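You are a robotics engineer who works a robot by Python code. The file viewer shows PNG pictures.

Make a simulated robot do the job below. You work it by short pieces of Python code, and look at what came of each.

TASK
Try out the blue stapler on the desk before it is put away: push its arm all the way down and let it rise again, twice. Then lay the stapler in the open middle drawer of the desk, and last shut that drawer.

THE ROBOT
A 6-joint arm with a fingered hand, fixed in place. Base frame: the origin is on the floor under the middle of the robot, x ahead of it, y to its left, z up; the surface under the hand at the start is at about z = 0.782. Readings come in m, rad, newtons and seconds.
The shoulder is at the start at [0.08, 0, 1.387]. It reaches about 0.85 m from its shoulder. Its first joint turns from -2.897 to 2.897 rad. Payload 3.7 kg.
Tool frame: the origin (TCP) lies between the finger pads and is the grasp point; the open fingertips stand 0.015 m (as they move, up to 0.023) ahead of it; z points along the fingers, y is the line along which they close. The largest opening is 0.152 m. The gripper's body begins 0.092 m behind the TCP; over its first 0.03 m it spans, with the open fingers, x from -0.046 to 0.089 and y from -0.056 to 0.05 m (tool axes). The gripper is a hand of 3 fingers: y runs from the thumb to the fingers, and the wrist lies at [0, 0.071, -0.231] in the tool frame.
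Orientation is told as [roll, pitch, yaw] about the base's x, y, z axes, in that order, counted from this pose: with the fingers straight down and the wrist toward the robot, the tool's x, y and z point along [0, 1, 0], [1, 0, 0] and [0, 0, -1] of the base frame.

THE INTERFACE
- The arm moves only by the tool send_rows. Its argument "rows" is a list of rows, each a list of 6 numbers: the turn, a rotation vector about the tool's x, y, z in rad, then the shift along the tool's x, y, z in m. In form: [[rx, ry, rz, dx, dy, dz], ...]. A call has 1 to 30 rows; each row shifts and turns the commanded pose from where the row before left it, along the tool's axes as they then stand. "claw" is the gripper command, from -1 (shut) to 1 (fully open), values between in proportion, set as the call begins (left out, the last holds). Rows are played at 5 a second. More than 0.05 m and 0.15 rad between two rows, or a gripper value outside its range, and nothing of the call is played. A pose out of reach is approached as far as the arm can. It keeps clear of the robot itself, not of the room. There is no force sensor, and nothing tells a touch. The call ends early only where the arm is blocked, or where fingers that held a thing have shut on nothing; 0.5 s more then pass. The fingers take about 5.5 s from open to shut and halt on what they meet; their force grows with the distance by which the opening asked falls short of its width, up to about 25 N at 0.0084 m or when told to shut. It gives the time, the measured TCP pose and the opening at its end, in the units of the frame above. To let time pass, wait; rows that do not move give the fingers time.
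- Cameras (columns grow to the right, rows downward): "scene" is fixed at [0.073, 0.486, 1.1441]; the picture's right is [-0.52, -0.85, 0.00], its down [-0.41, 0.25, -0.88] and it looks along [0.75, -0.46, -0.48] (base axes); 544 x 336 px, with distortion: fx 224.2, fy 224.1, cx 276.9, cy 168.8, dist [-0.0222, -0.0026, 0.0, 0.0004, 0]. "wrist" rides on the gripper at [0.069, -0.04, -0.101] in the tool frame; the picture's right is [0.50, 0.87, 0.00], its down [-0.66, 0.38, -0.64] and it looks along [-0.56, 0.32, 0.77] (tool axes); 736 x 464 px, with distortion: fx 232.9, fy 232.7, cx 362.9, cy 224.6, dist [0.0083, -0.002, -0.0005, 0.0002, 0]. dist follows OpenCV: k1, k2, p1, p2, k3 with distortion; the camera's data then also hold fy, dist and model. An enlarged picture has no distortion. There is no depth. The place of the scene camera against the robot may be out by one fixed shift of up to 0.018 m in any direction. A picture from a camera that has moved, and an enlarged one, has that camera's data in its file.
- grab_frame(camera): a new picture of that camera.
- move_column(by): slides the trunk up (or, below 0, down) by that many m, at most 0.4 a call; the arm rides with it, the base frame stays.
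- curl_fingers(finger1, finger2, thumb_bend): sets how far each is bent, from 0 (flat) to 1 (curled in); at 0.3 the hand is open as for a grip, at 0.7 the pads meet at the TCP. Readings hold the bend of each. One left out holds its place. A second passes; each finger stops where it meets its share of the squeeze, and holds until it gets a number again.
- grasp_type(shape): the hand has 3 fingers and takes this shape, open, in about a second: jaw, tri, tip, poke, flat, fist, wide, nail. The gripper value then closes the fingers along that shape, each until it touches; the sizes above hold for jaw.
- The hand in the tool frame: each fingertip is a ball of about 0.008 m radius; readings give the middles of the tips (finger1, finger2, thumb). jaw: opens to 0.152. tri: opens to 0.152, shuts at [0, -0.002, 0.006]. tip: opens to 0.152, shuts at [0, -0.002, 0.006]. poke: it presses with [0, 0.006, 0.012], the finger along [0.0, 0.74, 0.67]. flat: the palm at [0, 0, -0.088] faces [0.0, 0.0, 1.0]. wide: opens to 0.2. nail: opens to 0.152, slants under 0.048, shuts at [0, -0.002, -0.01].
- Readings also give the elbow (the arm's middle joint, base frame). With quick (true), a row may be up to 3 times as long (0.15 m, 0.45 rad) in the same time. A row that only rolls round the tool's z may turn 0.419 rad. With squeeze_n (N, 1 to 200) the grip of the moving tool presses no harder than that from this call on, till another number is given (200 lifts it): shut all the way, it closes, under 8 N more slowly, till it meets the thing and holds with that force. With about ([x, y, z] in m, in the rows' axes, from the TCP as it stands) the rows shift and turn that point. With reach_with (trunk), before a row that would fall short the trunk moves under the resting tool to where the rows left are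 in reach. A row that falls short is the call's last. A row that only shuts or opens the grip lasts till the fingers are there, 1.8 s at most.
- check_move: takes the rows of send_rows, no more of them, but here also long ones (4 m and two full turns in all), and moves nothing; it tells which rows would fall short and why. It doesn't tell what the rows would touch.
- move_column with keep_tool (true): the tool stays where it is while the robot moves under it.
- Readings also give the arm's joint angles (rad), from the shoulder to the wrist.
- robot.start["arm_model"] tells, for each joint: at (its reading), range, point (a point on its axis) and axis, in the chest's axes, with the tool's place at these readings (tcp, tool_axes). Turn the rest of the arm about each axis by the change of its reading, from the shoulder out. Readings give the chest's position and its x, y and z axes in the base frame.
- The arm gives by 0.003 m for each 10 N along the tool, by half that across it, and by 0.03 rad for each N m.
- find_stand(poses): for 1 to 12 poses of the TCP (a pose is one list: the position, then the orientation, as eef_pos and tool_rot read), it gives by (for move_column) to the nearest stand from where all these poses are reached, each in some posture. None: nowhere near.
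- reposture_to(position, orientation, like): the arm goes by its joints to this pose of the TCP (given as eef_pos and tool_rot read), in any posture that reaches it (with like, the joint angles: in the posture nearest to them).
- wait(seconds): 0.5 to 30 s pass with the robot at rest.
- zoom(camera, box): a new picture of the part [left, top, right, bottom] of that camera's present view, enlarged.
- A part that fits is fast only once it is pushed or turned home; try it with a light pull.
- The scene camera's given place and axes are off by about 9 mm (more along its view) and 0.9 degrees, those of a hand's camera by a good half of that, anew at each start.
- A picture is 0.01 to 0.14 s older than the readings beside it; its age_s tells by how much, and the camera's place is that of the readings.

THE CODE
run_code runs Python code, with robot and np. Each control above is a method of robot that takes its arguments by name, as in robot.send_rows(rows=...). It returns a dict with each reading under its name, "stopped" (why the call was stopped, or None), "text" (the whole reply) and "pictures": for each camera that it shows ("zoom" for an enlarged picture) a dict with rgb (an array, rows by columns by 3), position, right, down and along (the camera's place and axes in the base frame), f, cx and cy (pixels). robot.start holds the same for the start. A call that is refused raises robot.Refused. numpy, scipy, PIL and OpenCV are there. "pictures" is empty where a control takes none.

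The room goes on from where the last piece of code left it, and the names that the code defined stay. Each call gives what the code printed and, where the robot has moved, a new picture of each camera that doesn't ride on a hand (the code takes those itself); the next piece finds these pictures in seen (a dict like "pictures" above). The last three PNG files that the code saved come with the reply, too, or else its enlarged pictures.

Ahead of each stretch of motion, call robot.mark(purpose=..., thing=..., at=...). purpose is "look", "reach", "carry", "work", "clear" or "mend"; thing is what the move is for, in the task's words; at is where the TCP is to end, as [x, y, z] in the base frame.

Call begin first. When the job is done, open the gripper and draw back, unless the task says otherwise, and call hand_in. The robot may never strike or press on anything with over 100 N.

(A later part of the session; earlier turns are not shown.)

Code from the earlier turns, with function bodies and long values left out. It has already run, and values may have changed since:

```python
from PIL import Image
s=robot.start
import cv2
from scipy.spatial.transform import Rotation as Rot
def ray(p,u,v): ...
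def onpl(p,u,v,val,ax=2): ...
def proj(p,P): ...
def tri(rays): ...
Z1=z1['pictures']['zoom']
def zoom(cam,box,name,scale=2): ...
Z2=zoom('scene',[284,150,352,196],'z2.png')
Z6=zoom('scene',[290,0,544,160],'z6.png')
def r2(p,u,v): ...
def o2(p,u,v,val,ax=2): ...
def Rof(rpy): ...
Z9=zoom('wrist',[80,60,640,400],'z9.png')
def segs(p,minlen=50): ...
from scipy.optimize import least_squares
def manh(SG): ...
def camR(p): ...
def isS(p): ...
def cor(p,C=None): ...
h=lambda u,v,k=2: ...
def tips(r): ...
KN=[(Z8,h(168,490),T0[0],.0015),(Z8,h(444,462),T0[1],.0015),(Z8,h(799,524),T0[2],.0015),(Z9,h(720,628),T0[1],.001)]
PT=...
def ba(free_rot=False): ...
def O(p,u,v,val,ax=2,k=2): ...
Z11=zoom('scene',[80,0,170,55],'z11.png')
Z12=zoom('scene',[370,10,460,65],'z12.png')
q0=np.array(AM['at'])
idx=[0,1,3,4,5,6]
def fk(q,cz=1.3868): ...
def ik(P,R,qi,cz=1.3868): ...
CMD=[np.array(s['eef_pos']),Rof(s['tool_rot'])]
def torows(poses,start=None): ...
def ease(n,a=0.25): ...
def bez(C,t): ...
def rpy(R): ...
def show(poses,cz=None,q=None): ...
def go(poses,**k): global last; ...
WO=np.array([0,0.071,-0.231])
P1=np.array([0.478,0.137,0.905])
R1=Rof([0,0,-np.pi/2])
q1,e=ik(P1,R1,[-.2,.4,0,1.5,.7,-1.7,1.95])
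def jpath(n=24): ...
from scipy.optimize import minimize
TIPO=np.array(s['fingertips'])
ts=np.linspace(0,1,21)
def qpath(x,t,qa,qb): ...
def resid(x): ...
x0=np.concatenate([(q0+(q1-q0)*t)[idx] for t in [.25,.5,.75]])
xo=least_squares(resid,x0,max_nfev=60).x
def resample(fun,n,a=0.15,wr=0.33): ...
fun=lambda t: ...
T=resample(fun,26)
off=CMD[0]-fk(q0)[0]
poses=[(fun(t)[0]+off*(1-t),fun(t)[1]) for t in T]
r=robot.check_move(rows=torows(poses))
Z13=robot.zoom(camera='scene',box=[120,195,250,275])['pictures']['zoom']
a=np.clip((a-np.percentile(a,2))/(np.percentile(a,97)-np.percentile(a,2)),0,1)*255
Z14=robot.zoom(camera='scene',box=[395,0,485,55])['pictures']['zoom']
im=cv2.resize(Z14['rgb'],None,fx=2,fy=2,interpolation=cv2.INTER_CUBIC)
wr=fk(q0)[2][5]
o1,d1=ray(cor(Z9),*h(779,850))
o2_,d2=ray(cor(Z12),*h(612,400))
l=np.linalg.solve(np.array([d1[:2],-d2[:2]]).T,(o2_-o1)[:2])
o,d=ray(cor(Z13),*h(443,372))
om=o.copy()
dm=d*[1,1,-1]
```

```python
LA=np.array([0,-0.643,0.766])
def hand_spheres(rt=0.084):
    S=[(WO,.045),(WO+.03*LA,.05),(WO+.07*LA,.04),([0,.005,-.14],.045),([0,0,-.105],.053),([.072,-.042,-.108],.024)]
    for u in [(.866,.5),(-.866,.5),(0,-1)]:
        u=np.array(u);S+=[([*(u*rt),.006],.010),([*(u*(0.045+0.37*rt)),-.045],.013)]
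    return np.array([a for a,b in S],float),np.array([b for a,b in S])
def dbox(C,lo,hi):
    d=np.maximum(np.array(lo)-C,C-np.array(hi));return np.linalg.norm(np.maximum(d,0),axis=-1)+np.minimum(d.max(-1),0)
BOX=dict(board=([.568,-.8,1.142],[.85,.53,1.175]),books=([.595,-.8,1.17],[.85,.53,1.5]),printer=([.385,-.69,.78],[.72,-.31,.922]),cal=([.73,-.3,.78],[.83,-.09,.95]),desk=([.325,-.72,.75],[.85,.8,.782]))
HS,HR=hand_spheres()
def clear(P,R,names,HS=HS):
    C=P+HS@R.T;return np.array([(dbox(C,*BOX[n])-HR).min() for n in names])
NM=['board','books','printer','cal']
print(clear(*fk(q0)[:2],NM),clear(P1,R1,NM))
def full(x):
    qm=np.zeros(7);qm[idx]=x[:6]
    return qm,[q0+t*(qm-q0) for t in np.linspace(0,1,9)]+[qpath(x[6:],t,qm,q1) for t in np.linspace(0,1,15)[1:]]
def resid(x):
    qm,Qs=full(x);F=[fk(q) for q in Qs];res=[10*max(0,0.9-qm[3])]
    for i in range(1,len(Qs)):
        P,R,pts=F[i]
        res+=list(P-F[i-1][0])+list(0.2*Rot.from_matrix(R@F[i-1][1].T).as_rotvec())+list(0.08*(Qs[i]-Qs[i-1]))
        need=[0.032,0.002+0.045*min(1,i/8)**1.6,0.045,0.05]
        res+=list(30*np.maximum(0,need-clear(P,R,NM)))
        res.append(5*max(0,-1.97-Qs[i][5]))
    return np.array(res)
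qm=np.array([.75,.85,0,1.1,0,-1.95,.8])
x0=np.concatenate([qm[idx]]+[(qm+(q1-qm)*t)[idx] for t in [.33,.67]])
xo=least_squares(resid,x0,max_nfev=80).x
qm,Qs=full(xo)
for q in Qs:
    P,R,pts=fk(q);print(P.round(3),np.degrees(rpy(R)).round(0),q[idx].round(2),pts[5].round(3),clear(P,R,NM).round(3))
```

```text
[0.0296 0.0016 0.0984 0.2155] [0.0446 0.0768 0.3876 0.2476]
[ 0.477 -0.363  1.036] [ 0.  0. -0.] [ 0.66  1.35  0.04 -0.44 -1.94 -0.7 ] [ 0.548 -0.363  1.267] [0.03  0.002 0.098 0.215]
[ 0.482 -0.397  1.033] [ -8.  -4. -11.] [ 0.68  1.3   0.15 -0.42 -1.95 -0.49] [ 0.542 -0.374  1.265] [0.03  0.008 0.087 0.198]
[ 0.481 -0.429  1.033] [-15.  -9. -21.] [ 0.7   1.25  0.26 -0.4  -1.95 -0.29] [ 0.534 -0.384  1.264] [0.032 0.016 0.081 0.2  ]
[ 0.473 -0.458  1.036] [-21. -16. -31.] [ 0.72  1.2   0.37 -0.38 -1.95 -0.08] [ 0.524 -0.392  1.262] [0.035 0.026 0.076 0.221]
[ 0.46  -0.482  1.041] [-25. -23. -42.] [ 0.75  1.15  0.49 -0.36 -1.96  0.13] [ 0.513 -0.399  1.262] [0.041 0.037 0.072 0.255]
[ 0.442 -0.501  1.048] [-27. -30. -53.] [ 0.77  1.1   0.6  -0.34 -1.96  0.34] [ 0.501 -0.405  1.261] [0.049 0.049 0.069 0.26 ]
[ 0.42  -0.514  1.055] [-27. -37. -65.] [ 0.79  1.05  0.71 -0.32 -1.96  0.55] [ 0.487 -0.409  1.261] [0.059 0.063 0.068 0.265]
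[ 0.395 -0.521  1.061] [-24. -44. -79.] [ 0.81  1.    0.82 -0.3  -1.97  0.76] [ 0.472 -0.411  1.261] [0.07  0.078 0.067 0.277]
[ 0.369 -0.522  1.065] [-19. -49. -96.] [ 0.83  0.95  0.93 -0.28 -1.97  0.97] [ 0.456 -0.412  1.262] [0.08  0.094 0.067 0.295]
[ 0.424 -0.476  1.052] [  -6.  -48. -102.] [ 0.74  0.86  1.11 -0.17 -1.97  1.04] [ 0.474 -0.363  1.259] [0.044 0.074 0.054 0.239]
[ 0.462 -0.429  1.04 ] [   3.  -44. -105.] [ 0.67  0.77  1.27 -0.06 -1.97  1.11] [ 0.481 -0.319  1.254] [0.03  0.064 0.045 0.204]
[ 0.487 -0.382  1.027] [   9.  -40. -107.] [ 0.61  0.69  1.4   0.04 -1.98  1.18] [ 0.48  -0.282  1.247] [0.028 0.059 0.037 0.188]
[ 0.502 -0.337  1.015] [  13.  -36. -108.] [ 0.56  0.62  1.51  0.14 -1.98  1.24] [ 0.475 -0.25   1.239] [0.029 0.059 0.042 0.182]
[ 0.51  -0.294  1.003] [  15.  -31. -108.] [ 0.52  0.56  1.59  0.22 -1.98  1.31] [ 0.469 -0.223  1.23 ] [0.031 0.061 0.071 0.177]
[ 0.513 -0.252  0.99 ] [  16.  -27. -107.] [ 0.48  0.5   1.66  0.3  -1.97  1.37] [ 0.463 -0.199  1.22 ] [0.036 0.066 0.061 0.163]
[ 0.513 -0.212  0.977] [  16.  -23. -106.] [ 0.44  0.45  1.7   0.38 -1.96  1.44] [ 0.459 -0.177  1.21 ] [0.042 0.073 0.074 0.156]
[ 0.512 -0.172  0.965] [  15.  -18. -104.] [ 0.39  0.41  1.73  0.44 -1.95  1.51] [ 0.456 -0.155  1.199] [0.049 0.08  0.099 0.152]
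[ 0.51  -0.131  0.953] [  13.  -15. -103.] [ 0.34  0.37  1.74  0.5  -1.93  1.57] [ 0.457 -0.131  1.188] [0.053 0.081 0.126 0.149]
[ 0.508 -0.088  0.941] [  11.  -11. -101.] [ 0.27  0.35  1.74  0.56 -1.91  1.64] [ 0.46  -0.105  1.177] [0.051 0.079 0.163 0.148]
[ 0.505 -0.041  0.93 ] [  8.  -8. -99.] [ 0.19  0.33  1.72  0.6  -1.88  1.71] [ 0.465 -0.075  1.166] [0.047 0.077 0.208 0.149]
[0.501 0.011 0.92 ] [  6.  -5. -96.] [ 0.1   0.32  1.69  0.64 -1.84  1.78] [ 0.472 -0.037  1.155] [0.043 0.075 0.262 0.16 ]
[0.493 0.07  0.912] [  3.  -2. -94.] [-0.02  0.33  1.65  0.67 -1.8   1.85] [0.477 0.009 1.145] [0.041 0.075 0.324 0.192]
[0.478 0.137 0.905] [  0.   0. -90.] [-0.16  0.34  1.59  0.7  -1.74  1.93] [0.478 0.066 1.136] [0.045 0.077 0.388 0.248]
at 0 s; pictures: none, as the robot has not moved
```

```python
P1=np.array([0.495,0.150,0.885]);R1=Rof([0,0,np.radians(129)])
q1,e=ik(P1,R1,[-.5,.4,0,1.5,-.7,-1.7,-1.95]);print(q1,e,clear(P1,R1,NM))
def resid(x):
    qm,Qs=full(x);F=[fk(q) for q in Qs];res=[10*max(0,0.75-qm[3])]
    for i in range(1,len(Qs)):
        P,R,pts=F[i]
        res+=list(P-F[i-1][0])+list(0.2*Rot.from_matrix(R@F[i-1][1].T).as_rotvec())+list(0.08*(Qs[i]-Qs[i-1]))
        need=[0.030+0.015*min(1,i/8),0.002+0.02*min(2,i/8),0.05,0.05]
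        res+=list(30*np.maximum(0,need-clear(P,R,NM)))
        res.append(5*max(0,-1.97-Qs[i][5]))
    return np.array(res)
qm=np.array([.70,1.05,0,0.8,-.3,-1.95,-1.5])
x0=np.concatenate([qm[idx]]+[(qm+(q1-qm)*t)[idx] for t in [.33,.67]])
xo=least_squares(resid,x0,max_nfev=100).x
qm,Qs=full(xo)
for q in Qs:
    P,R,pts=fk(q);print(P.round(3),np.degrees(rpy(R)).round(0),q[idx].round(2),pts[5].round(3),clear(P,R,NM).round(3))
```

```text
[-0.5046  0.3868  0.      1.4372 -0.6879 -1.6537 -1.8671] 1.237955902602041e-09 [0.0664 0.1033 0.3646 0.2424]
[ 0.477 -0.363  1.036] [ 0.  0. -0.] [ 0.66  1.35  0.04 -0.44 -1.94 -0.7 ] [ 0.548 -0.363  1.267] [0.03  0.002 0.098 0.215]
[ 0.484 -0.358  1.033] [ 6. -4.  5.] [ 0.68  1.32  0.13 -0.4  -1.95 -0.87] [ 0.54  -0.376  1.267] [0.032 0.009 0.089 0.219]
[ 0.488 -0.353  1.032] [10. -9. 11.] [ 0.71  1.28  0.22 -0.35 -1.95 -1.03] [ 0.531 -0.388  1.267] [0.035 0.018 0.082 0.219]
[ 0.49  -0.349  1.033] [ 14. -14.  16.] [ 0.74  1.24  0.31 -0.31 -1.95 -1.19] [ 0.521 -0.399  1.267] [0.04  0.029 0.076 0.206]
[ 0.489 -0.346  1.036] [ 17. -19.  22.] [ 0.76  1.2   0.39 -0.27 -1.96 -1.35] [ 0.51  -0.409  1.268] [0.046 0.04  0.071 0.197]
[ 0.485 -0.343  1.04 ] [ 18. -24.  29.] [ 0.79  1.16  0.48 -0.23 -1.96 -1.51] [ 0.497 -0.418  1.269] [0.051 0.052 0.068 0.193]
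[ 0.478 -0.34   1.044] [ 18. -29.  36.] [ 0.81  1.12  0.57 -0.19 -1.96 -1.68] [ 0.484 -0.426  1.269] [0.053 0.066 0.066 0.194]
[ 0.468 -0.339  1.048] [ 17. -34.  45.] [ 0.84  1.09  0.66 -0.15 -1.97 -1.84] [ 0.47  -0.432  1.271] [0.05  0.08  0.065 0.201]
[ 0.456 -0.338  1.052] [ 14. -38.  54.] [ 0.86  1.05  0.75 -0.11 -1.97 -2.  ] [ 0.455 -0.437  1.272] [0.05  0.089 0.064 0.213]
[ 0.449 -0.311  1.063] [ 28. -38.  48.] [ 0.82  1.22  0.36 -0.14 -1.93 -2.  ] [ 0.485 -0.434  1.267] [0.052 0.065 0.075 0.214]
[ 0.441 -0.284  1.072] [ 36. -41.  47.] [ 0.8   1.29  0.16 -0.11 -1.91 -2.04] [ 0.492 -0.427  1.26 ] [0.054 0.058 0.081 0.225]
[ 0.442 -0.266  1.072] [ 37. -48.  49.] [ 0.8   1.28  0.13 -0.03 -1.9  -2.12] [ 0.49  -0.424  1.248] [0.049 0.06  0.075 0.228]
[ 0.45  -0.255  1.064] [ 32. -56.  57.] [ 0.81  1.21  0.22  0.09 -1.89 -2.22] [ 0.485 -0.425  1.232] [0.045 0.065 0.063 0.224]
[ 0.46  -0.245  1.05 ] [ 14. -63.  77.] [ 0.82  1.1   0.42  0.22 -1.89 -2.32] [ 0.477 -0.422  1.213] [0.045 0.071 0.05  0.221]
[ 0.466 -0.23   1.033] [-13. -64. 107.] [ 0.81  0.95  0.69  0.35 -1.89 -2.43] [ 0.465 -0.408  1.196] [0.05  0.079 0.05  0.225]
[ 0.464 -0.203  1.017] [-33. -56. 131.] [ 0.8   0.78  0.99  0.47 -1.9  -2.52] [ 0.449 -0.377  1.184] [0.063 0.091 0.051 0.225]
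[ 0.456 -0.163  1.004] [-40. -47. 143.] [ 0.75  0.6   1.29  0.54 -1.9  -2.59] [ 0.432 -0.329  1.177] [0.077 0.105 0.054 0.218]
[ 0.443 -0.113  0.994] [-40. -39. 150.] [ 0.68  0.45  1.57  0.57 -1.89 -2.62] [ 0.416 -0.269  1.175] [0.086 0.12  0.072 0.219]
[ 0.432 -0.059  0.984] [-37. -33. 153.] [ 0.56  0.32  1.79  0.52 -1.87 -2.61] [ 0.405 -0.202  1.177] [0.094 0.13  0.113 0.225]
[ 0.426 -0.008  0.97 ] [-31. -31. 151.] [ 0.39  0.23  1.92  0.39 -1.84 -2.54] [ 0.404 -0.132  1.176] [0.098 0.131 0.16  0.229]
[0.433 0.039 0.946] [-21. -29. 144.] [ 0.16  0.2   1.92  0.16 -1.8  -2.4 ] [ 0.42  -0.054  1.167] [0.089 0.118 0.206 0.232]
[0.457 0.087 0.909] [ -8. -22. 133.] [-0.13  0.25  1.77 -0.2  -1.74 -2.18] [0.446 0.05  1.148] [0.066 0.099 0.265 0.231]
[0.495 0.15  0.885] [ -0.  -0. 129.] [-0.5   0.39  1.44 -0.69 -1.65 -1.87] [0.45  0.205 1.116] [0.066 0.103 0.365 0.242]
at 0 s; pictures: none, as the robot has not moved
```

```python
_c={}
def ev(x):
    k=x.tobytes()
    if k not in _c:
        qm,Qs=full(x);F=[fk(q) for q in Qs];c=0;g=[qm[3]-0.7]
        for i in range(1,len(Qs)):
            P,R,pts=F[i]
            c+=np.sum((P-F[i-1][0])**2)+0.04*Rot.from_matrix(R@F[i-1][1].T).magnitude()**2+0.0064*np.sum((Qs[i]-Qs[i-1])**2)
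            need=[0.029+0.012*min(1,i/8),0.0016+0.022*min(2,i/8),0.05,0.05]
            g+=list(10*(clear(P,R,NM)-need));g.append(Qs[i][5]+1.965)
        _c[k]=(c*20,np.array(g))
    return _c[k]
qm=np.array([.70,1.05,0,0.75,-.45,-1.95,-1.6])
x0=np.concatenate([qm[idx],[.6,.7,1.4,-.5,-1.95,-1.85],[0,.4,1.75,-.6,-1.9,-1.9]])
rr=minimize(lambda x:ev(x)[0],x0,method='SLSQP',constraints=dict(type='ineq',fun=lambda x:ev(x)[1]),options=dict(maxiter=60));xo=rr.x;print(rr.message,rr.fun)
qm,Qs=full(xo)
for q in Qs:
    P,R,pts=fk(q);print(P.round(3),np.degrees(rpy(R)).round(0),q[idx].round(2),pts[5].round(3),clear(P,R,NM).round(3))
```

```text
Optimization terminated successfully 0.7204733704947514
[ 0.477 -0.363  1.036] [ 0.  0. -0.] [ 0.66  1.35  0.04 -0.44 -1.94 -0.7 ] [ 0.548 -0.363  1.267] [0.03  0.002 0.098 0.215]
[ 0.484 -0.364  1.035] [ 3. -3.  5.] [ 0.67  1.31  0.14 -0.43 -1.95 -0.84] [ 0.545 -0.37   1.268] [0.031 0.004 0.093 0.216]
[ 0.489 -0.364  1.034] [ 5. -5. 10.] [ 0.68  1.27  0.23 -0.43 -1.95 -0.97] [ 0.541 -0.376  1.269] [0.032 0.008 0.088 0.22 ]
[ 0.492 -0.364  1.034] [ 7. -8. 16.] [ 0.7   1.23  0.33 -0.43 -1.95 -1.11] [ 0.536 -0.382  1.271] [0.034 0.013 0.085 0.217]
[ 0.492 -0.364  1.035] [  9. -11.  21.] [ 0.71  1.19  0.43 -0.42 -1.95 -1.24] [ 0.53  -0.386  1.272] [0.035 0.019 0.082 0.209]
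[ 0.49  -0.364  1.037] [  9. -13.  27.] [ 0.72  1.16  0.52 -0.42 -1.96 -1.38] [ 0.523 -0.39   1.274] [0.038 0.027 0.08  0.204]
[ 0.486 -0.364  1.039] [ 10. -15.  33.] [ 0.73  1.12  0.62 -0.42 -1.96 -1.51] [ 0.515 -0.392  1.277] [0.042 0.035 0.079 0.201]
[ 0.479 -0.363  1.041] [ 10. -17.  39.] [ 0.75  1.08  0.72 -0.41 -1.96 -1.65] [ 0.506 -0.394  1.279] [0.048 0.044 0.079 0.201]
[ 0.47  -0.363  1.043] [ 10. -19.  46.] [ 0.76  1.04  0.81 -0.41 -1.96 -1.78] [ 0.495 -0.394  1.281] [0.049 0.054 0.079 0.204]
[ 0.478 -0.341  1.032] [  5. -17.  55.] [ 0.7   0.91  1.05 -0.45 -1.96 -1.88] [ 0.497 -0.352  1.272] [0.046 0.053 0.07  0.182]
[ 0.483 -0.311  1.022] [  2. -15.  62.] [ 0.63  0.8   1.26 -0.48 -1.97 -1.95] [ 0.496 -0.306  1.263] [0.042 0.054 0.063 0.169]
[ 0.486 -0.277  1.013] [ -0. -12.  69.] [ 0.56  0.69  1.42 -0.51 -1.96 -2.  ] [ 0.493 -0.259  1.253] [0.041 0.057 0.057 0.164]
[ 0.488 -0.239  1.003] [ -1. -11.  75.] [ 0.48  0.61  1.56 -0.54 -1.96 -2.04] [ 0.488 -0.212  1.243] [0.042 0.06  0.05  0.161]
[ 0.488 -0.2    0.994] [-2. -9. 81.] [ 0.39  0.53  1.66 -0.56 -1.95 -2.06] [ 0.484 -0.166  1.233] [0.042 0.062 0.05  0.16 ]
[ 0.489 -0.161  0.985] [-3. -8. 86.] [ 0.3   0.47  1.73 -0.58 -1.94 -2.07] [ 0.48  -0.123  1.223] [0.041 0.065 0.07  0.16 ]
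[ 0.489 -0.123  0.975] [-3. -7. 91.] [ 0.2   0.42  1.77 -0.59 -1.93 -2.06] [ 0.476 -0.081  1.212] [0.041 0.067 0.101 0.162]
[ 0.49  -0.084  0.963] [-3. -6. 97.] [ 0.1   0.38  1.78 -0.61 -1.91 -2.05] [ 0.473 -0.04   1.2  ] [0.042 0.069 0.136 0.172]
[ 0.491 -0.046  0.952] [ -2.  -5. 102.] [ 0.    0.35  1.78 -0.62 -1.89 -2.03] [ 0.471 -0.     1.188] [0.042 0.07  0.173 0.193]
[ 0.492 -0.008  0.939] [ -2.  -5. 107.] [-0.1   0.34  1.75 -0.63 -1.86 -2.  ] [0.469 0.04  1.174] [0.043 0.072 0.212 0.204]
[0.493 0.031 0.925] [ -1.  -4. 112.] [-0.2   0.33  1.69 -0.64 -1.82 -1.97] [0.467 0.081 1.16 ] [0.044 0.076 0.253 0.201]
[0.494 0.07  0.912] [ -1.  -3. 117.] [-0.31  0.34  1.62 -0.66 -1.77 -1.93] [0.463 0.122 1.145] [0.048 0.082 0.295 0.205]
[0.495 0.109 0.898] [ -0.  -1. 123.] [-0.41  0.36  1.54 -0.67 -1.72 -1.9 ] [0.458 0.163 1.13 ] [0.056 0.092 0.328 0.219]
[0.495 0.15  0.885] [ -0.  -0. 129.] [-0.5   0.39  1.44 -0.69 -1.65 -1.87] [0.45  0.205 1.116] [0.066 0.103 0.365 0.242]
at 0 s; pictures: none, as the robot has not moved
```

```python
Pm,Rm,_=fk(qm)
robot.mark(purpose='reach',thing='the arm of the blue stapler',at=[0.497,0.152,0.86])
r=robot.reposture_to(position=Pm.tolist(),orientation=rpy(Rm).tolist(),like=qm.tolist());last=r
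print(r['text'],r['stopped']);print(qm,Pm,rpy(Rm))
CMD[0],CMD[1]=Pm,Rm
```

```text
time: 1.9
eef_pos: [0.4705, -0.3631, 1.0436]
tool_rot: [0.172, -0.324, 0.799]
finger_gap: 0.1519
shape: jaw
bend: [0.3, 0.3, 0.3]
fingertips: [[0.0729, 0.0414, 0.006], [-0.0735, 0.0412, 0.007], [0.0, -0.0842, 0.0067]]
joint angles: [0.759, 1.037, 0.0, 0.806, -0.408, -1.96, -1.78]
elbow: [0.3065, -0.2156, 1.2472]
trunk travel left (down, up): [-0.748, 0.092]
chest position: [-0.0004, -0.0005, 1.3873]
chest axes: [[1.0, 0.0, -0.0002], [0.0, 1.0, 0.0001], [0.0002, -0.0001, 1.0]] None
[ 0.7593  1.0361  0.      0.8129 -0.4102 -1.9645 -1.7829] [ 0.4705 -0.3628  1.0434] [ 0.1732 -0.3231  0.8   ]
at 2 s; pictures: scene
```

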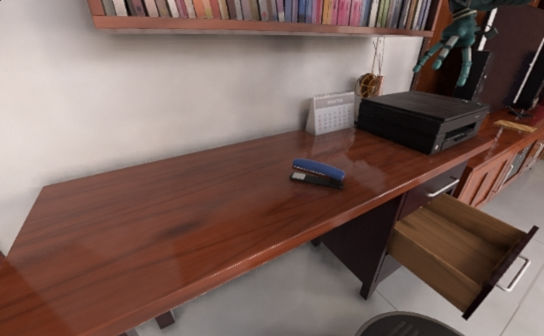

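```python
W1=robot.grab_frame(camera='wrist')['pictures']['wrist'];r1=last
fun=lambda t:fk(qpath(xo[6:],t,qm,q1))
T=resample(fun,24,0.2);poses=[fun(t)[:2] for t in T]
rw=np.array(torows(poses));print(np.linalg.norm(rw[:,:3],axis=1).max(),np.linalg.norm(rw[:,3:],axis=1).max())
c=robot.check_move(rows=torows(poses));print(c['text'])
if 'every row is in reach' in c['text']:
    r=go(poses,claw=-1)
    r2_=robot.grab_frame(camera='wrist');W2=r2_['pictures']['wrist'];print(r2_['text'])
    Image.fromarray(W1['rgb']).save('w1.png')
    Image.fromarray(W2['rgb']).resize((1472,928),Image.LANCZOS).save('w2.png')
    Z15=zoom('scene',[265,125,365,195],'z15.png')
```

```text
0.089013189115342 0.03078558891643493
every row is in reach
fingertips at the last pose, as now bent (base frame): [[0.412, 0.137, 0.879], [0.525, 0.229, 0.879], [0.548, 0.085, 0.879]]
time: 7.2
eef_pos: [0.494, 0.1499, 0.8835]
tool_rot: [-0.001, 0.001, 2.25]
finger_gap: 0.0123
shape: jaw
bend: [0.67, 0.66, 0.66]
fingertips: [[0.0109, 0.0067, 0.0071], [-0.013, 0.007, 0.0075], [-0.0006, -0.0155, 0.006]]
joint angles: [-0.504, 0.384, 0.0, 1.433, -0.688, -1.651, -1.862]
elbow: [0.2215, 0.0735, 1.0848]
joints allow a turn about the tool's z of: [0.698, -1.047]
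trunk travel left (down, up): [-0.748, 0.092]
chest position: [-0.0006, -0.0003, 1.3873]
chest axes: [[1.0, 0.0, 0.0], [0.0, 1.0, -0.0001], [0.0, 0.0001, 1.0]]
stopped None err [-0.001  -0.0001 -0.0015] [-0.0001 -0.0014 -0.0015]
taken
z15.png (333, 544, 3)
at 7 s; pictures: scene, w1.png, w2.png, z15.png
```

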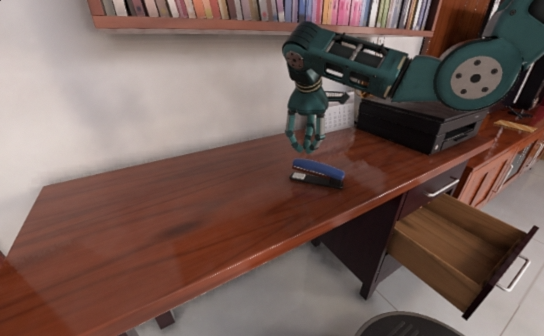

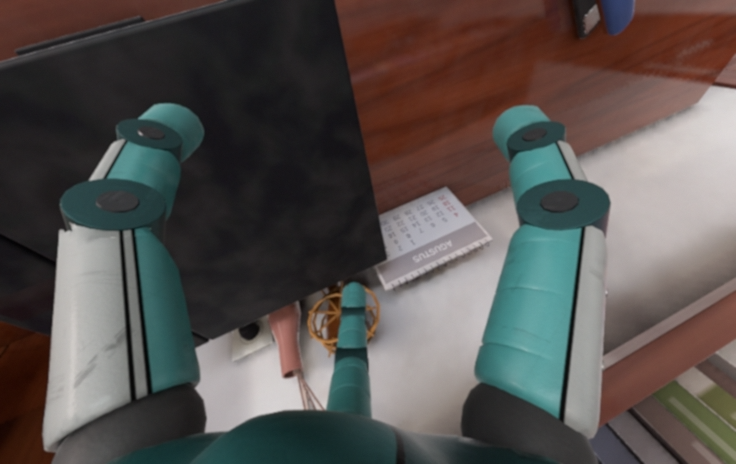

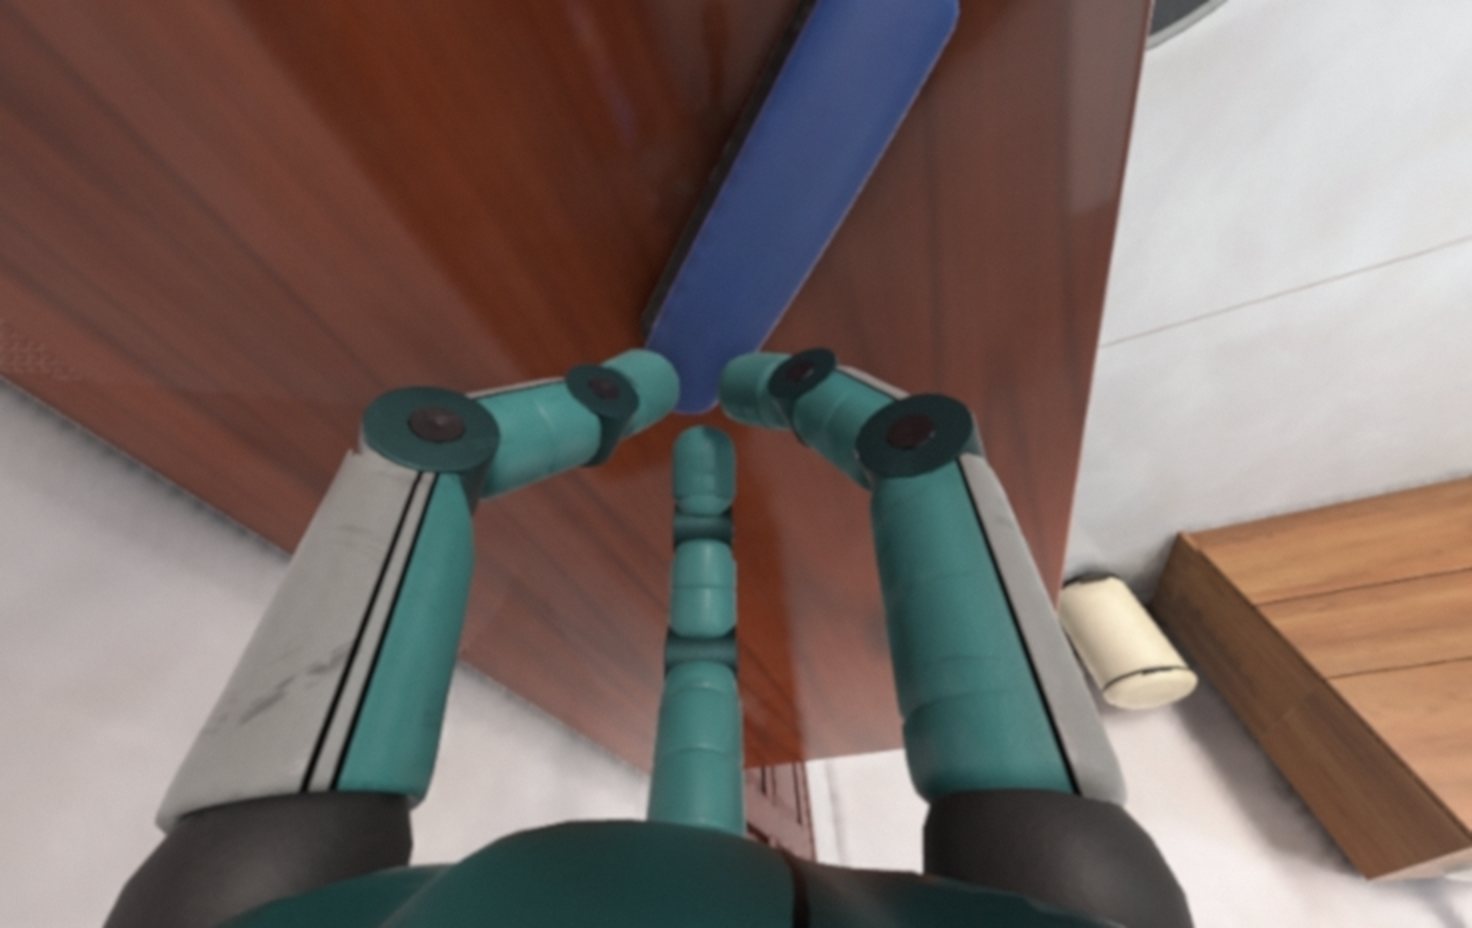

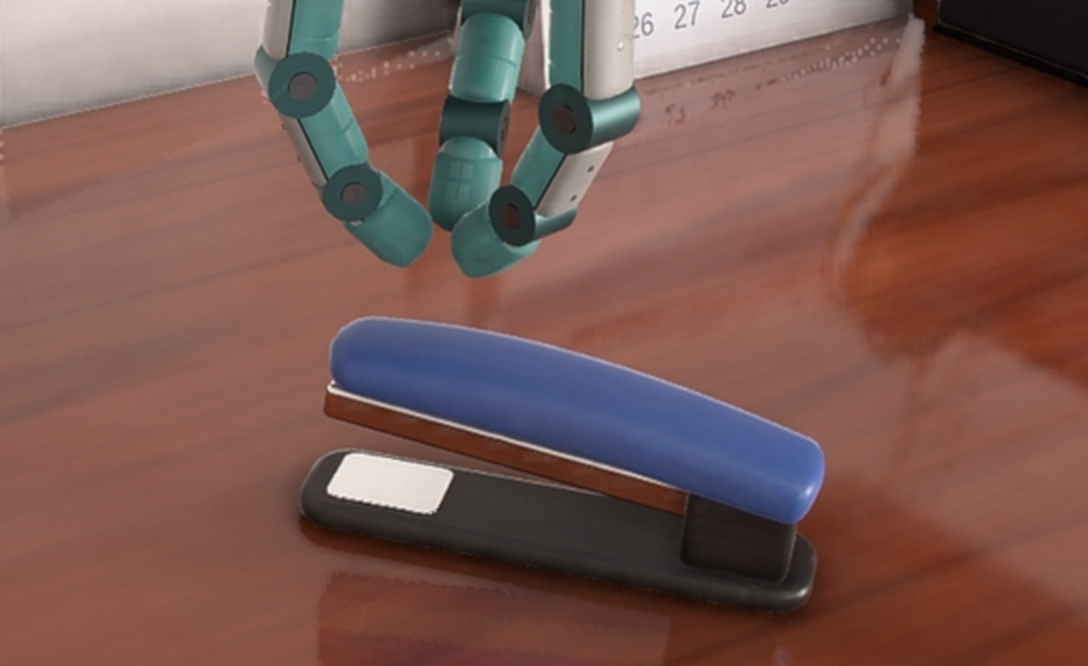

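```python
Z16=zoom('wrist',[280,140,420,270],'z16.png')
Z17=zoom('wrist',[260,0,560,215],'z17.png')
T2=tips(last)
for P in T2: print(P,proj(cor(Z15),P)*2,proj(cor(Z16),P)*2)
Image.fromarray(np.hstack([cv2.resize(W1['rgb'][0:60,560:650],None,fx=8,fy=8,interpolation=cv2.INTER_CUBIC),cv2.resize(W1['rgb'][175:295,360:510],None,fx=4,fy=4,interpolation=cv2.INTER_CUBIC)])).save('w1c.png')
print(Z16['position'],W2['position'])
```

```text
z16.png (461, 736, 3)
z17.png (461, 736, 3)
[0.4813 0.1483 0.8764] [477.3634 245.5974] [904.7627 410.8258]
[0.4997 0.1635 0.876 ] [392.1878 234.666 ] [760.8258 611.185 ]
[0.5042 0.1382 0.8775] [455.5167 204.6777] [580.0414 407.4763]
[0.465  0.0749 0.9862] [0.4649 0.0749 0.9862]
at 7 s; pictures: z16.png, z17.png, w1c.png
```

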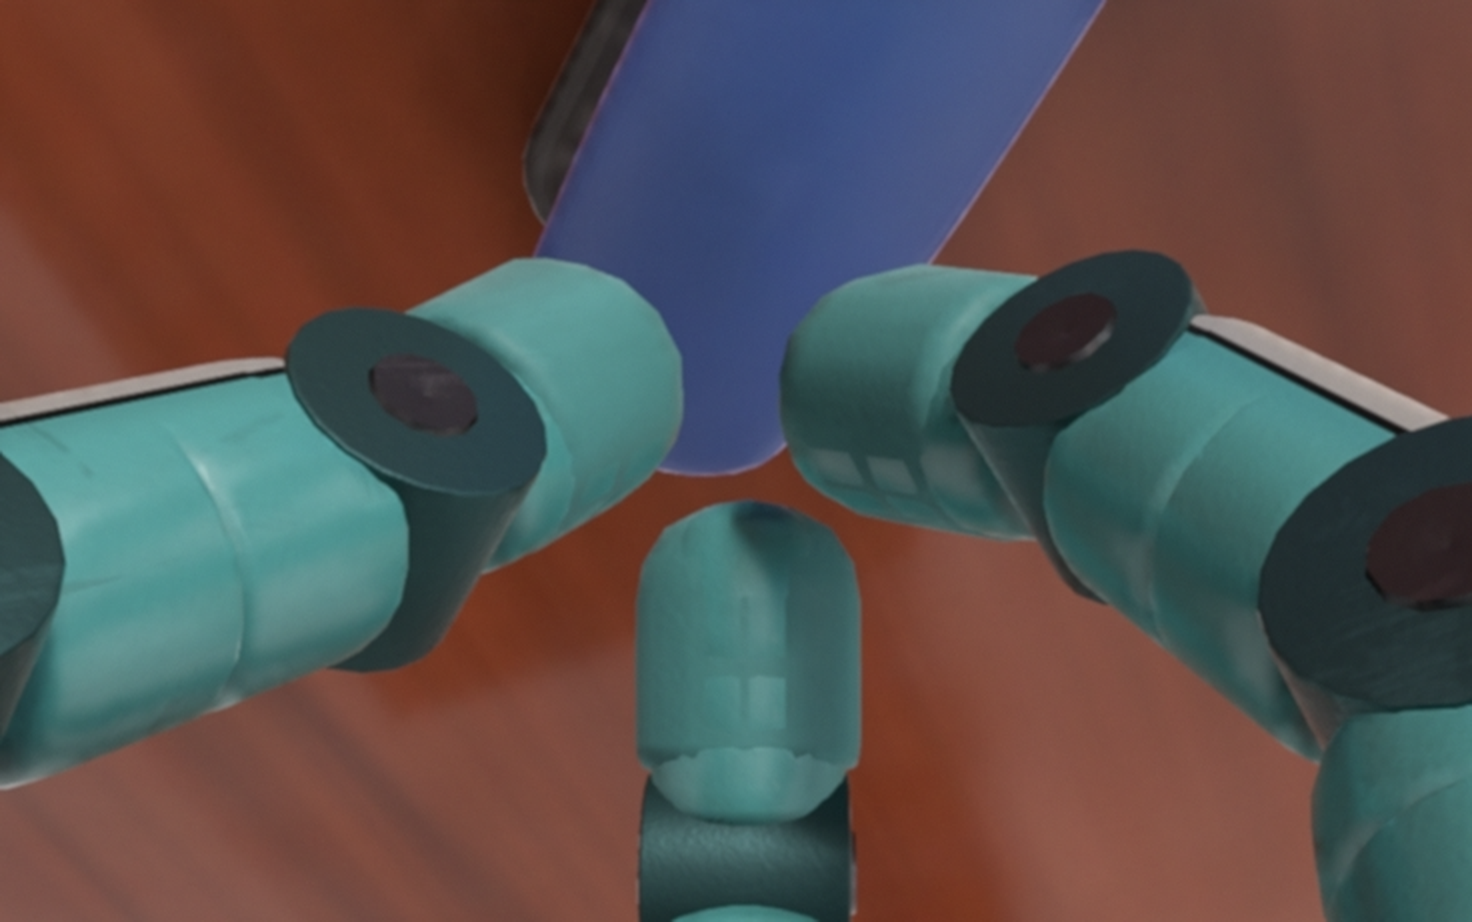

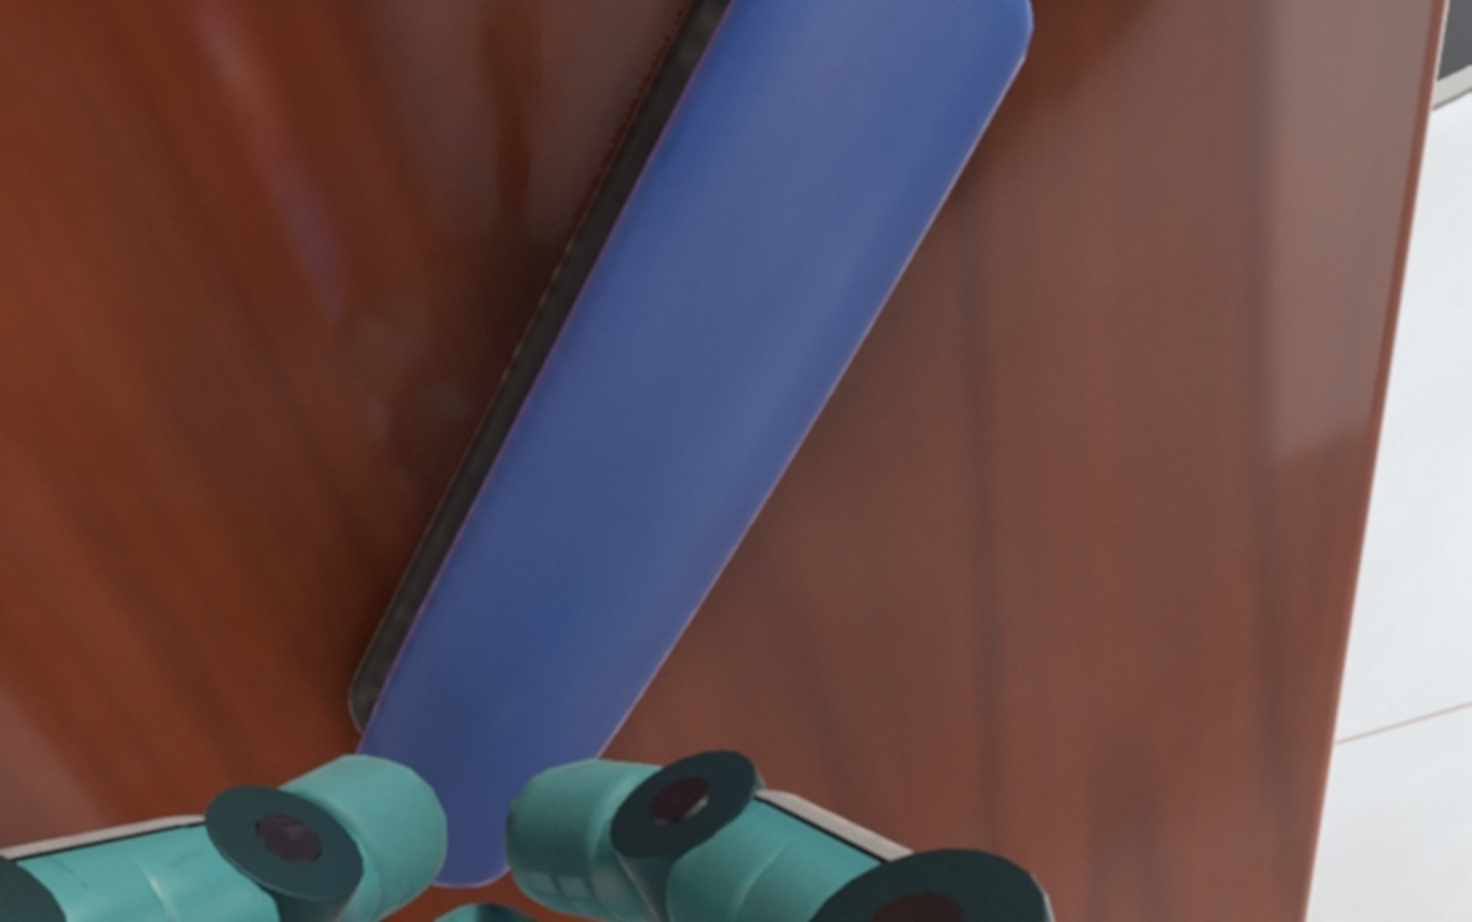

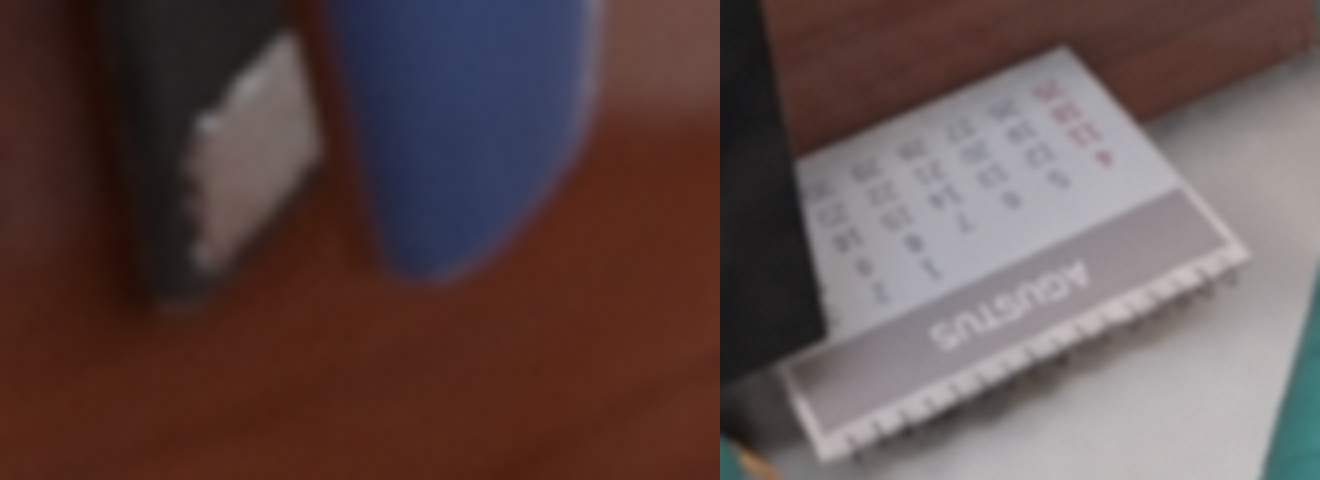

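```python
KN+=[(Z15,h(481,247),T2[0],.001),(Z15,h(402,237),T2[1],.001),(Z15,h(457,203),T2[2],.001),(Z16,h(892,388),T2[0],.001),(Z16,h(749,600),T2[1],.001),(Z16,h(570,382),T2[2],.001)]
c8=lambda u,v:(560+h(u,v,8)[0],h(u,v,8)[1])
PT[5][0].append((W1,(360+h(1064-720,45,4)[0],175+h(0,45,4)[1])))
PT+=[([(Z2,h(335,421)),(W1,c8(296,30))],None),([(Z2,h(167,387)),(W1,c8(325,160))],None),([(Z2,h(202,325)),(W1,c8(205,278))],None),([(Z2,h(366,353)),(W1,c8(180,140))],None)]
ba()
print('near bottom edge',O(Z2,170,441,0.783),O(Z2,830,568,0.783))
print('far bottom edge (wrist)',O(Z17,356,678,0.785),O(Z17,688,0,0.785))
print('desk edge (wrist)',O(Z17,1308,920,0.778),O(Z17,1447,0,0.778))
print('desk edge',[O(Z1,*uv,0.782,k=1) for uv in [(0,177),(150,109),(262,57),(370,8)]])
a,b=O(Z2,170,441,0.783),O(Z2,830,568,0.783);c,d=O(Z17,356,678,0.785),O(Z17,688,0,0.785)
print(np.degrees(np.arctan2(*(a-b)[1::-1])),np.degrees(np.arctan2(*(c-d)[1::-1])))
th=np.radians(39);U=np.array([np.cos(th),np.sin(th),0]);V=np.array([-np.sin(th),np.cos(th),0])
print('lateral',a@V,b@V,c@V,d@V)
vc=(a@V+b@V+c@V+d@V)/4
def onV(p,u,v,lat):
    o,d=ray(cor(p),*h(u,v));P=o+d*(vc+lat-o@V)/(d@V);return np.array([P@U,P[2]])
print('base ends',onV(Z2,130,400,0.012),onV(Z2,916,490,-0.005))
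print('top silhouette',[onV(Z2,*uv,-0.008) for uv in [(235,120),(330,126),(450,146),(600,187),(750,240),(900,303)]])
print('cap lower edge',[onV(Z2,*uv,0.014) for uv in [(190,224),(450,301),(720,386),(870,434)]])
print('mag lower edge',[onV(Z2,*uv,0.010) for uv in [(167,269),(450,350),(714,421)]])
print('mag upper edge',[onV(Z2,*uv,0.010) for uv in [(175,230),(700,381)]])
print('block',[onV(Z2,*uv,0.014) for uv in [(712,492),(865,522)]])
for zz in [0.83,0.835]:
  print('cap edges',[(round(O(Z17,*uv,zz)@U,4),round(O(Z17,*uv,zz)@V-vc,4)) for uv in [(358,750),(520,410),(730,0),(600,757),(800,440),(1025,60),(470,887)]])
print('TCP',np.array(last['eef_pos'])@U,np.array(last['eef_pos'])@V-vc,vc)
```

```text
cost 11.864761713629857 {'tS': array([-0.0005,  0.0061, -0.0206]), 'tW': array([0.0049, 0.0013, 0.0056]), 'rS': array([0.0068, 0.0126, 0.0038]), 'rW': array([-0.0065,  0.0075,  0.0008])} sd [0.0018 0.0013 0.0014 0.0005 0.0005 0.0015]
[[ 0.0691 -0.6746  0.5235]
 [ 0.0843 -0.6771  0.5208]
 [ 0.4163 -0.653   0.9188]
 [ 0.4662 -0.6525  0.9187]
 [ 0.3894 -0.6902  0.9154]
 [ 0.7413 -0.1007  0.7813]
 [ 0.4863  0.1544  0.7892]
 [ 0.5113  0.1764  0.7907]
 [ 0.5271  0.1562  0.7896]
 [ 0.5002  0.1345  0.7892]]
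near bottom edge [0.5038 0.1802 0.783 ] [0.4059 0.1013 0.783 ]
far bottom edge (wrist) [0.528  0.1529 0.785 ] [0.4363 0.0787 0.785 ]
desk edge (wrist) [0.3306 0.3043 0.778 ] [0.3304 0.1189 0.778 ]
desk edge [array([0.336 , 0.3865, 0.782 ]), array([0.3316, 0.165 , 0.782 ]), array([ 0.3289, -0.0855,  0.782 ]), array([ 0.3223, -0.4517,  0.782 ])]
38.8754811071991 38.95869374207018
lateral -0.17702675244384564 -0.17675336039168021 -0.21348811399769288 -0.21340311886244034
base ends [0.5151 0.7866] [0.3668 0.7883]
top silhouette [array([0.5018, 0.841 ]), array([0.4832, 0.843 ]), array([0.46  , 0.8428]), array([0.4315, 0.8392]), array([0.4033, 0.8333]), array([0.3753, 0.8254])]
cap lower edge [array([0.5039, 0.8292]), array([0.4537, 0.8224]), array([0.4034, 0.8145]), array([0.3762, 0.8101])]
mag lower edge [array([0.5092, 0.8163]), array([0.4536, 0.8096]), array([0.4039, 0.8045])]
mag upper edge [array([0.5079, 0.8251]), array([0.4074, 0.8124])]
block [array([0.4022, 0.7917]), array([0.3745, 0.7914])]
cap edges [(np.float64(0.4963), np.float64(-0.0161)), (np.float64(0.4379), np.float64(-0.0177)), (np.float64(0.3912), np.float64(-0.0175)), (np.float64(0.4771), np.float64(0.0201)), (np.float64(0.4218), np.float64(0.0178)), (np.float64(0.3784), np.float64(0.0145)), (np.float64(0.5123), np.float64(0.0135))]
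cap edges [(np.float64(0.4935), np.float64(-0.0167)), (np.float64(0.437), np.float64(-0.0182)), (np.float64(0.3918), np.float64(-0.018)), (np.float64(0.4749), np.float64(0.0184)), (np.float64(0.4214), np.float64(0.0161)), (np.float64(0.3794), np.float64(0.0129)), (np.float64(0.509), np.float64(0.012))]
TCP 0.47824523157811427 0.0007777428676950526 -0.19516783642391478
at 7 s; pictures: none, as the robot has not moved
```

```python
def SP(u,zz,lat=0): return U*u+V*(vc+lat)+np.array([0,0,zz])
def poly(pts,n,a=0.25):
    pts=np.array(pts,float);c=np.r_[0,np.cumsum(np.linalg.norm(np.diff(pts,axis=0),axis=1))];c/=c[-1]
    return [np.array([np.interp(t,c,pts[:,k]) for k in range(3)]) for t in ease(n,a)]
DOWN=[SP(0.484,0.858),SP(0.487,0.847),SP(0.489,0.836),SP(0.489,0.830)]
robot.mark(purpose='work',thing='the arm of the blue stapler',at=DOWN[-1].tolist())
r=go([(p,R1) for p in poly([CMD[0]]+DOWN,10)],claw=-1)
ZA=zoom('scene',[280,143,356,195],'za.png')
Image.fromarray(robot.grab_frame(camera='wrist')['pictures']['wrist']['rgb']).save('w3.png')
```

```text
time: 9.9
eef_pos: [0.5047, 0.1556, 0.8398]
tool_rot: [-0.007, 0.007, 2.248]
finger_gap: 0.0
shape: jaw
bend: [0.71, 0.71, 0.7]
fingertips: [[0.0045, 0.0032, 0.0049], [-0.0066, 0.0035, 0.0051], [0.0002, -0.0059, 0.0051]]
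joint angles: [-0.508, 0.426, 0.0, 1.19, -0.695, -1.494, -1.726]
elbow: [0.2317, 0.0823, 1.0899]
joints allow a turn about the tool's z of: [1.222, -1.047]
trunk travel left (down, up): [-0.748, 0.092]
chest position: [-0.0023, -0.0014, 1.3888]
chest axes: [[1.0, -0.0001, 0.0022], [0.0001, 1.0, 0.0008], [-0.0022, -0.0008, 1.0]]
stopped None err [ 0.0019 -0.0005  0.0098] [-0.0011 -0.0098 -0.0035]
za.png (333, 544, 3)
at 10 s; pictures: scene, za.png, w3.png
```

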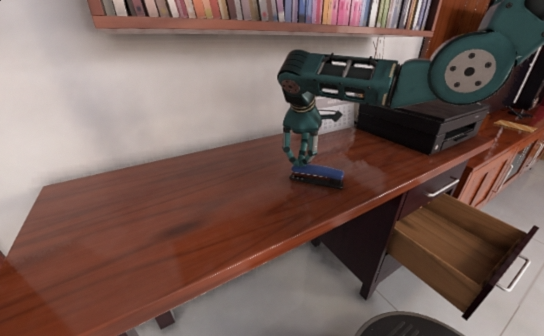

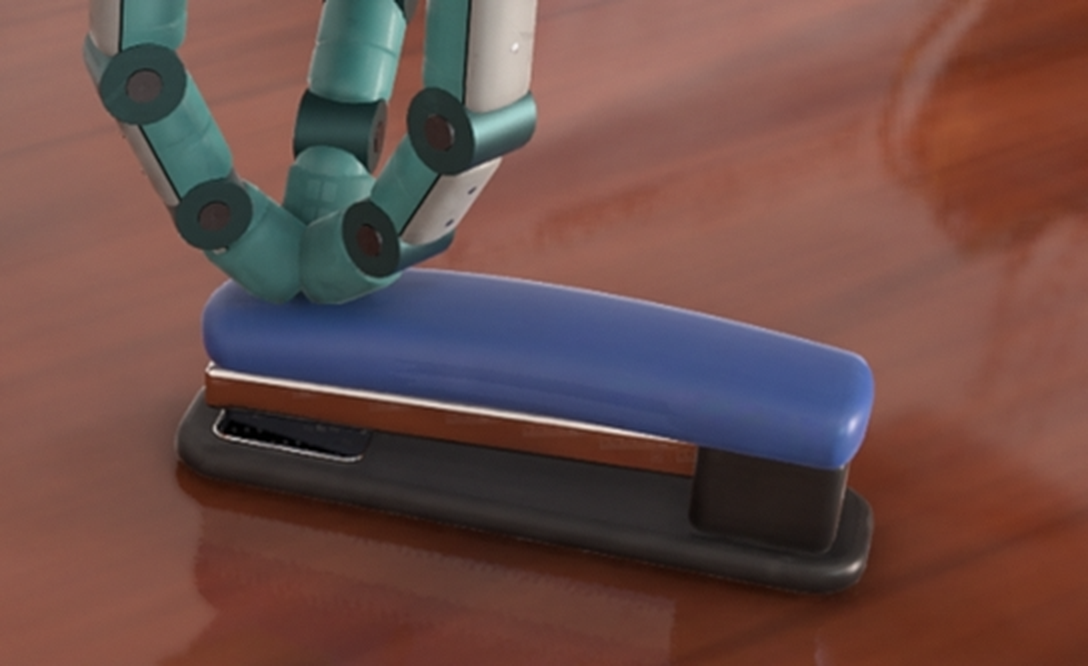

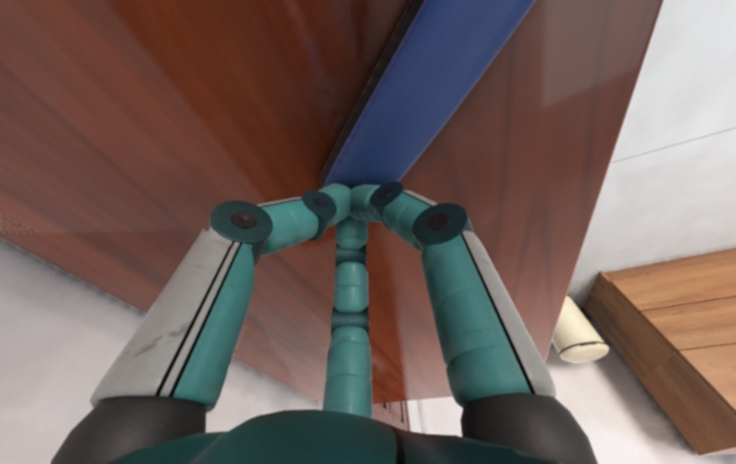

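```python
print('mag lower edge',[onV(ZA,*uv,0.010) for uv in [(207,405),(450,438),(692,475)]])
print('mag upper edge',[onV(ZA,*uv,0.010) for uv in [(212,367),(680,438)]])
print('base',O(ZA,830,593,0.783),O(Z2,860,572,0.783))
ZB=zoom('scene',[286,160,326,186],'zb.png')
```

```text
mag lower edge [array([0.5093, 0.7966]), array([0.4552, 0.7995]), array([0.404 , 0.8012])]
mag upper edge [array([0.5085, 0.8065]), array([0.4074, 0.8096])]
base [0.402  0.0957 0.783 ] [0.4021 0.0975 0.783 ]
zb.png (333, 544, 3)
at 10 s; pictures: zb.png
```

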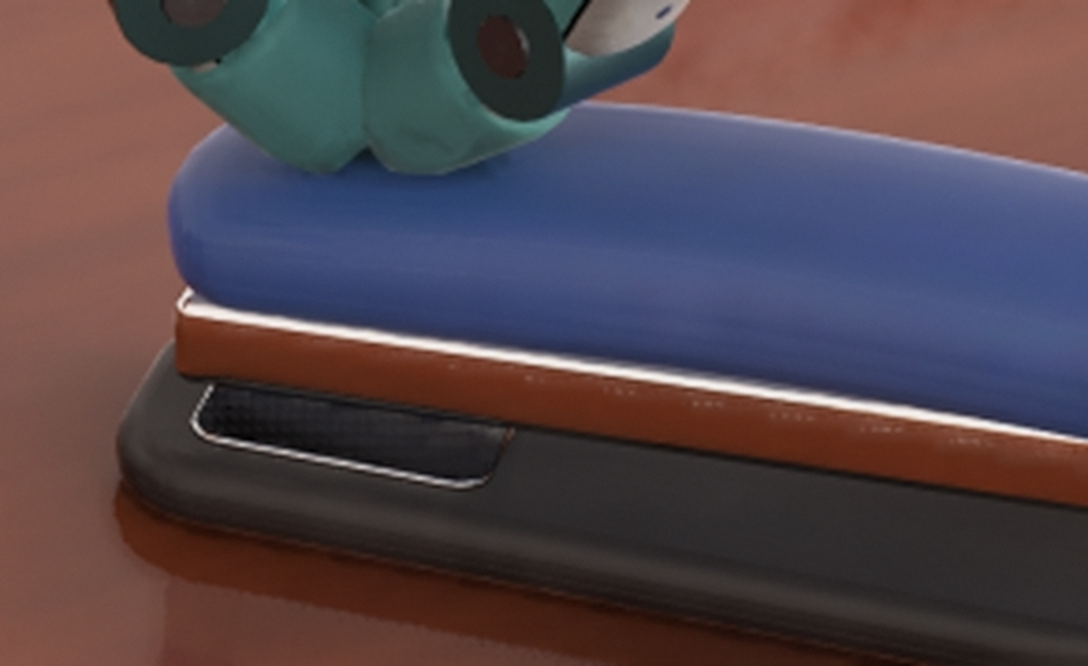

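```python
r=go([(p,R1) for p in poly([CMD[0],SP(0.4885,0.824)],3)])
ZC=zoom('scene',[286,160,326,186],'zc.png')
```

```text
time: 10.7
eef_pos: [0.5049, 0.1558, 0.8397]
tool_rot: [-0.011, 0.009, 2.247]
finger_gap: 0.0
shape: jaw
bend: [0.71, 0.71, 0.7]
fingertips: [[0.0045, 0.0032, 0.0049], [-0.0066, 0.0035, 0.0051], [0.0002, -0.0059, 0.0051]]
joint angles: [-0.51, 0.428, 0.0, 1.18, -0.696, -1.485, -1.719]
elbow: [0.2313, 0.0847, 1.0931]
joints allow a turn about the tool's z of: [1.222, -1.047]
trunk travel left (down, up): [-0.748, 0.092]
chest position: [-0.0042, -0.0028, 1.389]
chest axes: [[1.0, -0.0001, 0.0037], [0.0001, 1.0, 0.0015], [-0.0037, -0.0015, 1.0]]
stopped None err [0.0024 0.0001 0.0157] [-0.0001 -0.0142 -0.0044]
zc.png (333, 544, 3)
at 11 s; pictures: scene, zc.png
```

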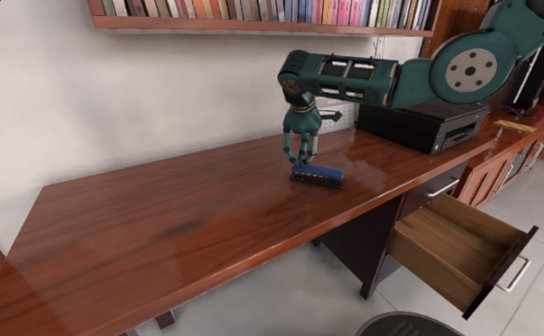

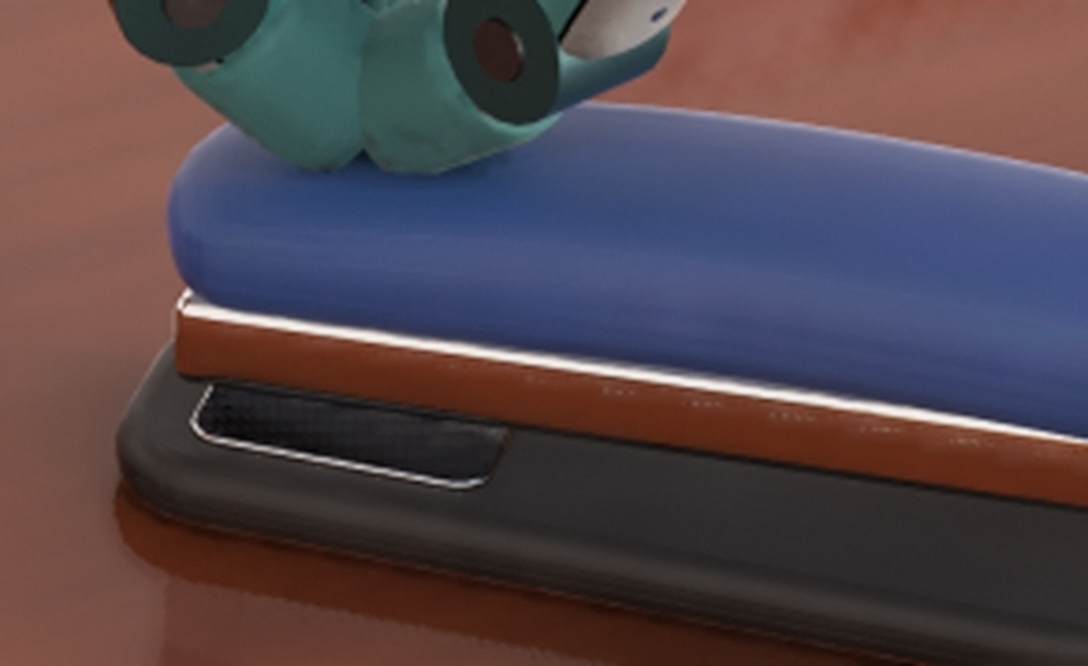

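```python
def sh(A,B,box):
    l,t,r_,b=box
    a=A['rgb'][t:b,l:r_].astype(np.float32).mean(2);b_=B['rgb'][t:b,l:r_].astype(np.float32).mean(2)
    M=np.eye(2,3,dtype=np.float32);cc,M=cv2.findTransformECC(a,b_,M,cv2.MOTION_TRANSLATION);return M[:,2],cc
print('mag front',sh(ZB,ZC,(75,110,150,175)),'base',sh(ZB,ZC,(50,200,260,280)),'mm/px',0.63/ZB['f']*1000)
qc,e=ik(CMD[0],CMD[1],last['joint angles']);print(np.array(last['joint angles'])-qc)
def Jz(q):
    return np.array([(fk(q+np.eye(7)[i]*1e-4)[0][2]-fk(q)[0][2])/1e-4 for i in range(7)])
print(Jz(qc),Jz(q0))
```

```text
mag front (array([-0.0685,  0.2126], dtype=float32), 0.9967164489124254) base (array([-0.2404,  0.1458], dtype=float32), 0.9929375225142251) mm/px 0.2205496236653247
[-0.0021  0.0088  0.      0.0272 -0.0055 -0.0242 -0.0145]
[ 0.      0.4448  0.      0.2739 -0.0696  0.0095  0.    ] [ 0.      0.5363  0.      0.1954 -0.0426 -0.0539  0.    ]
at 11 s; pictures: none, as the robot has not moved
```

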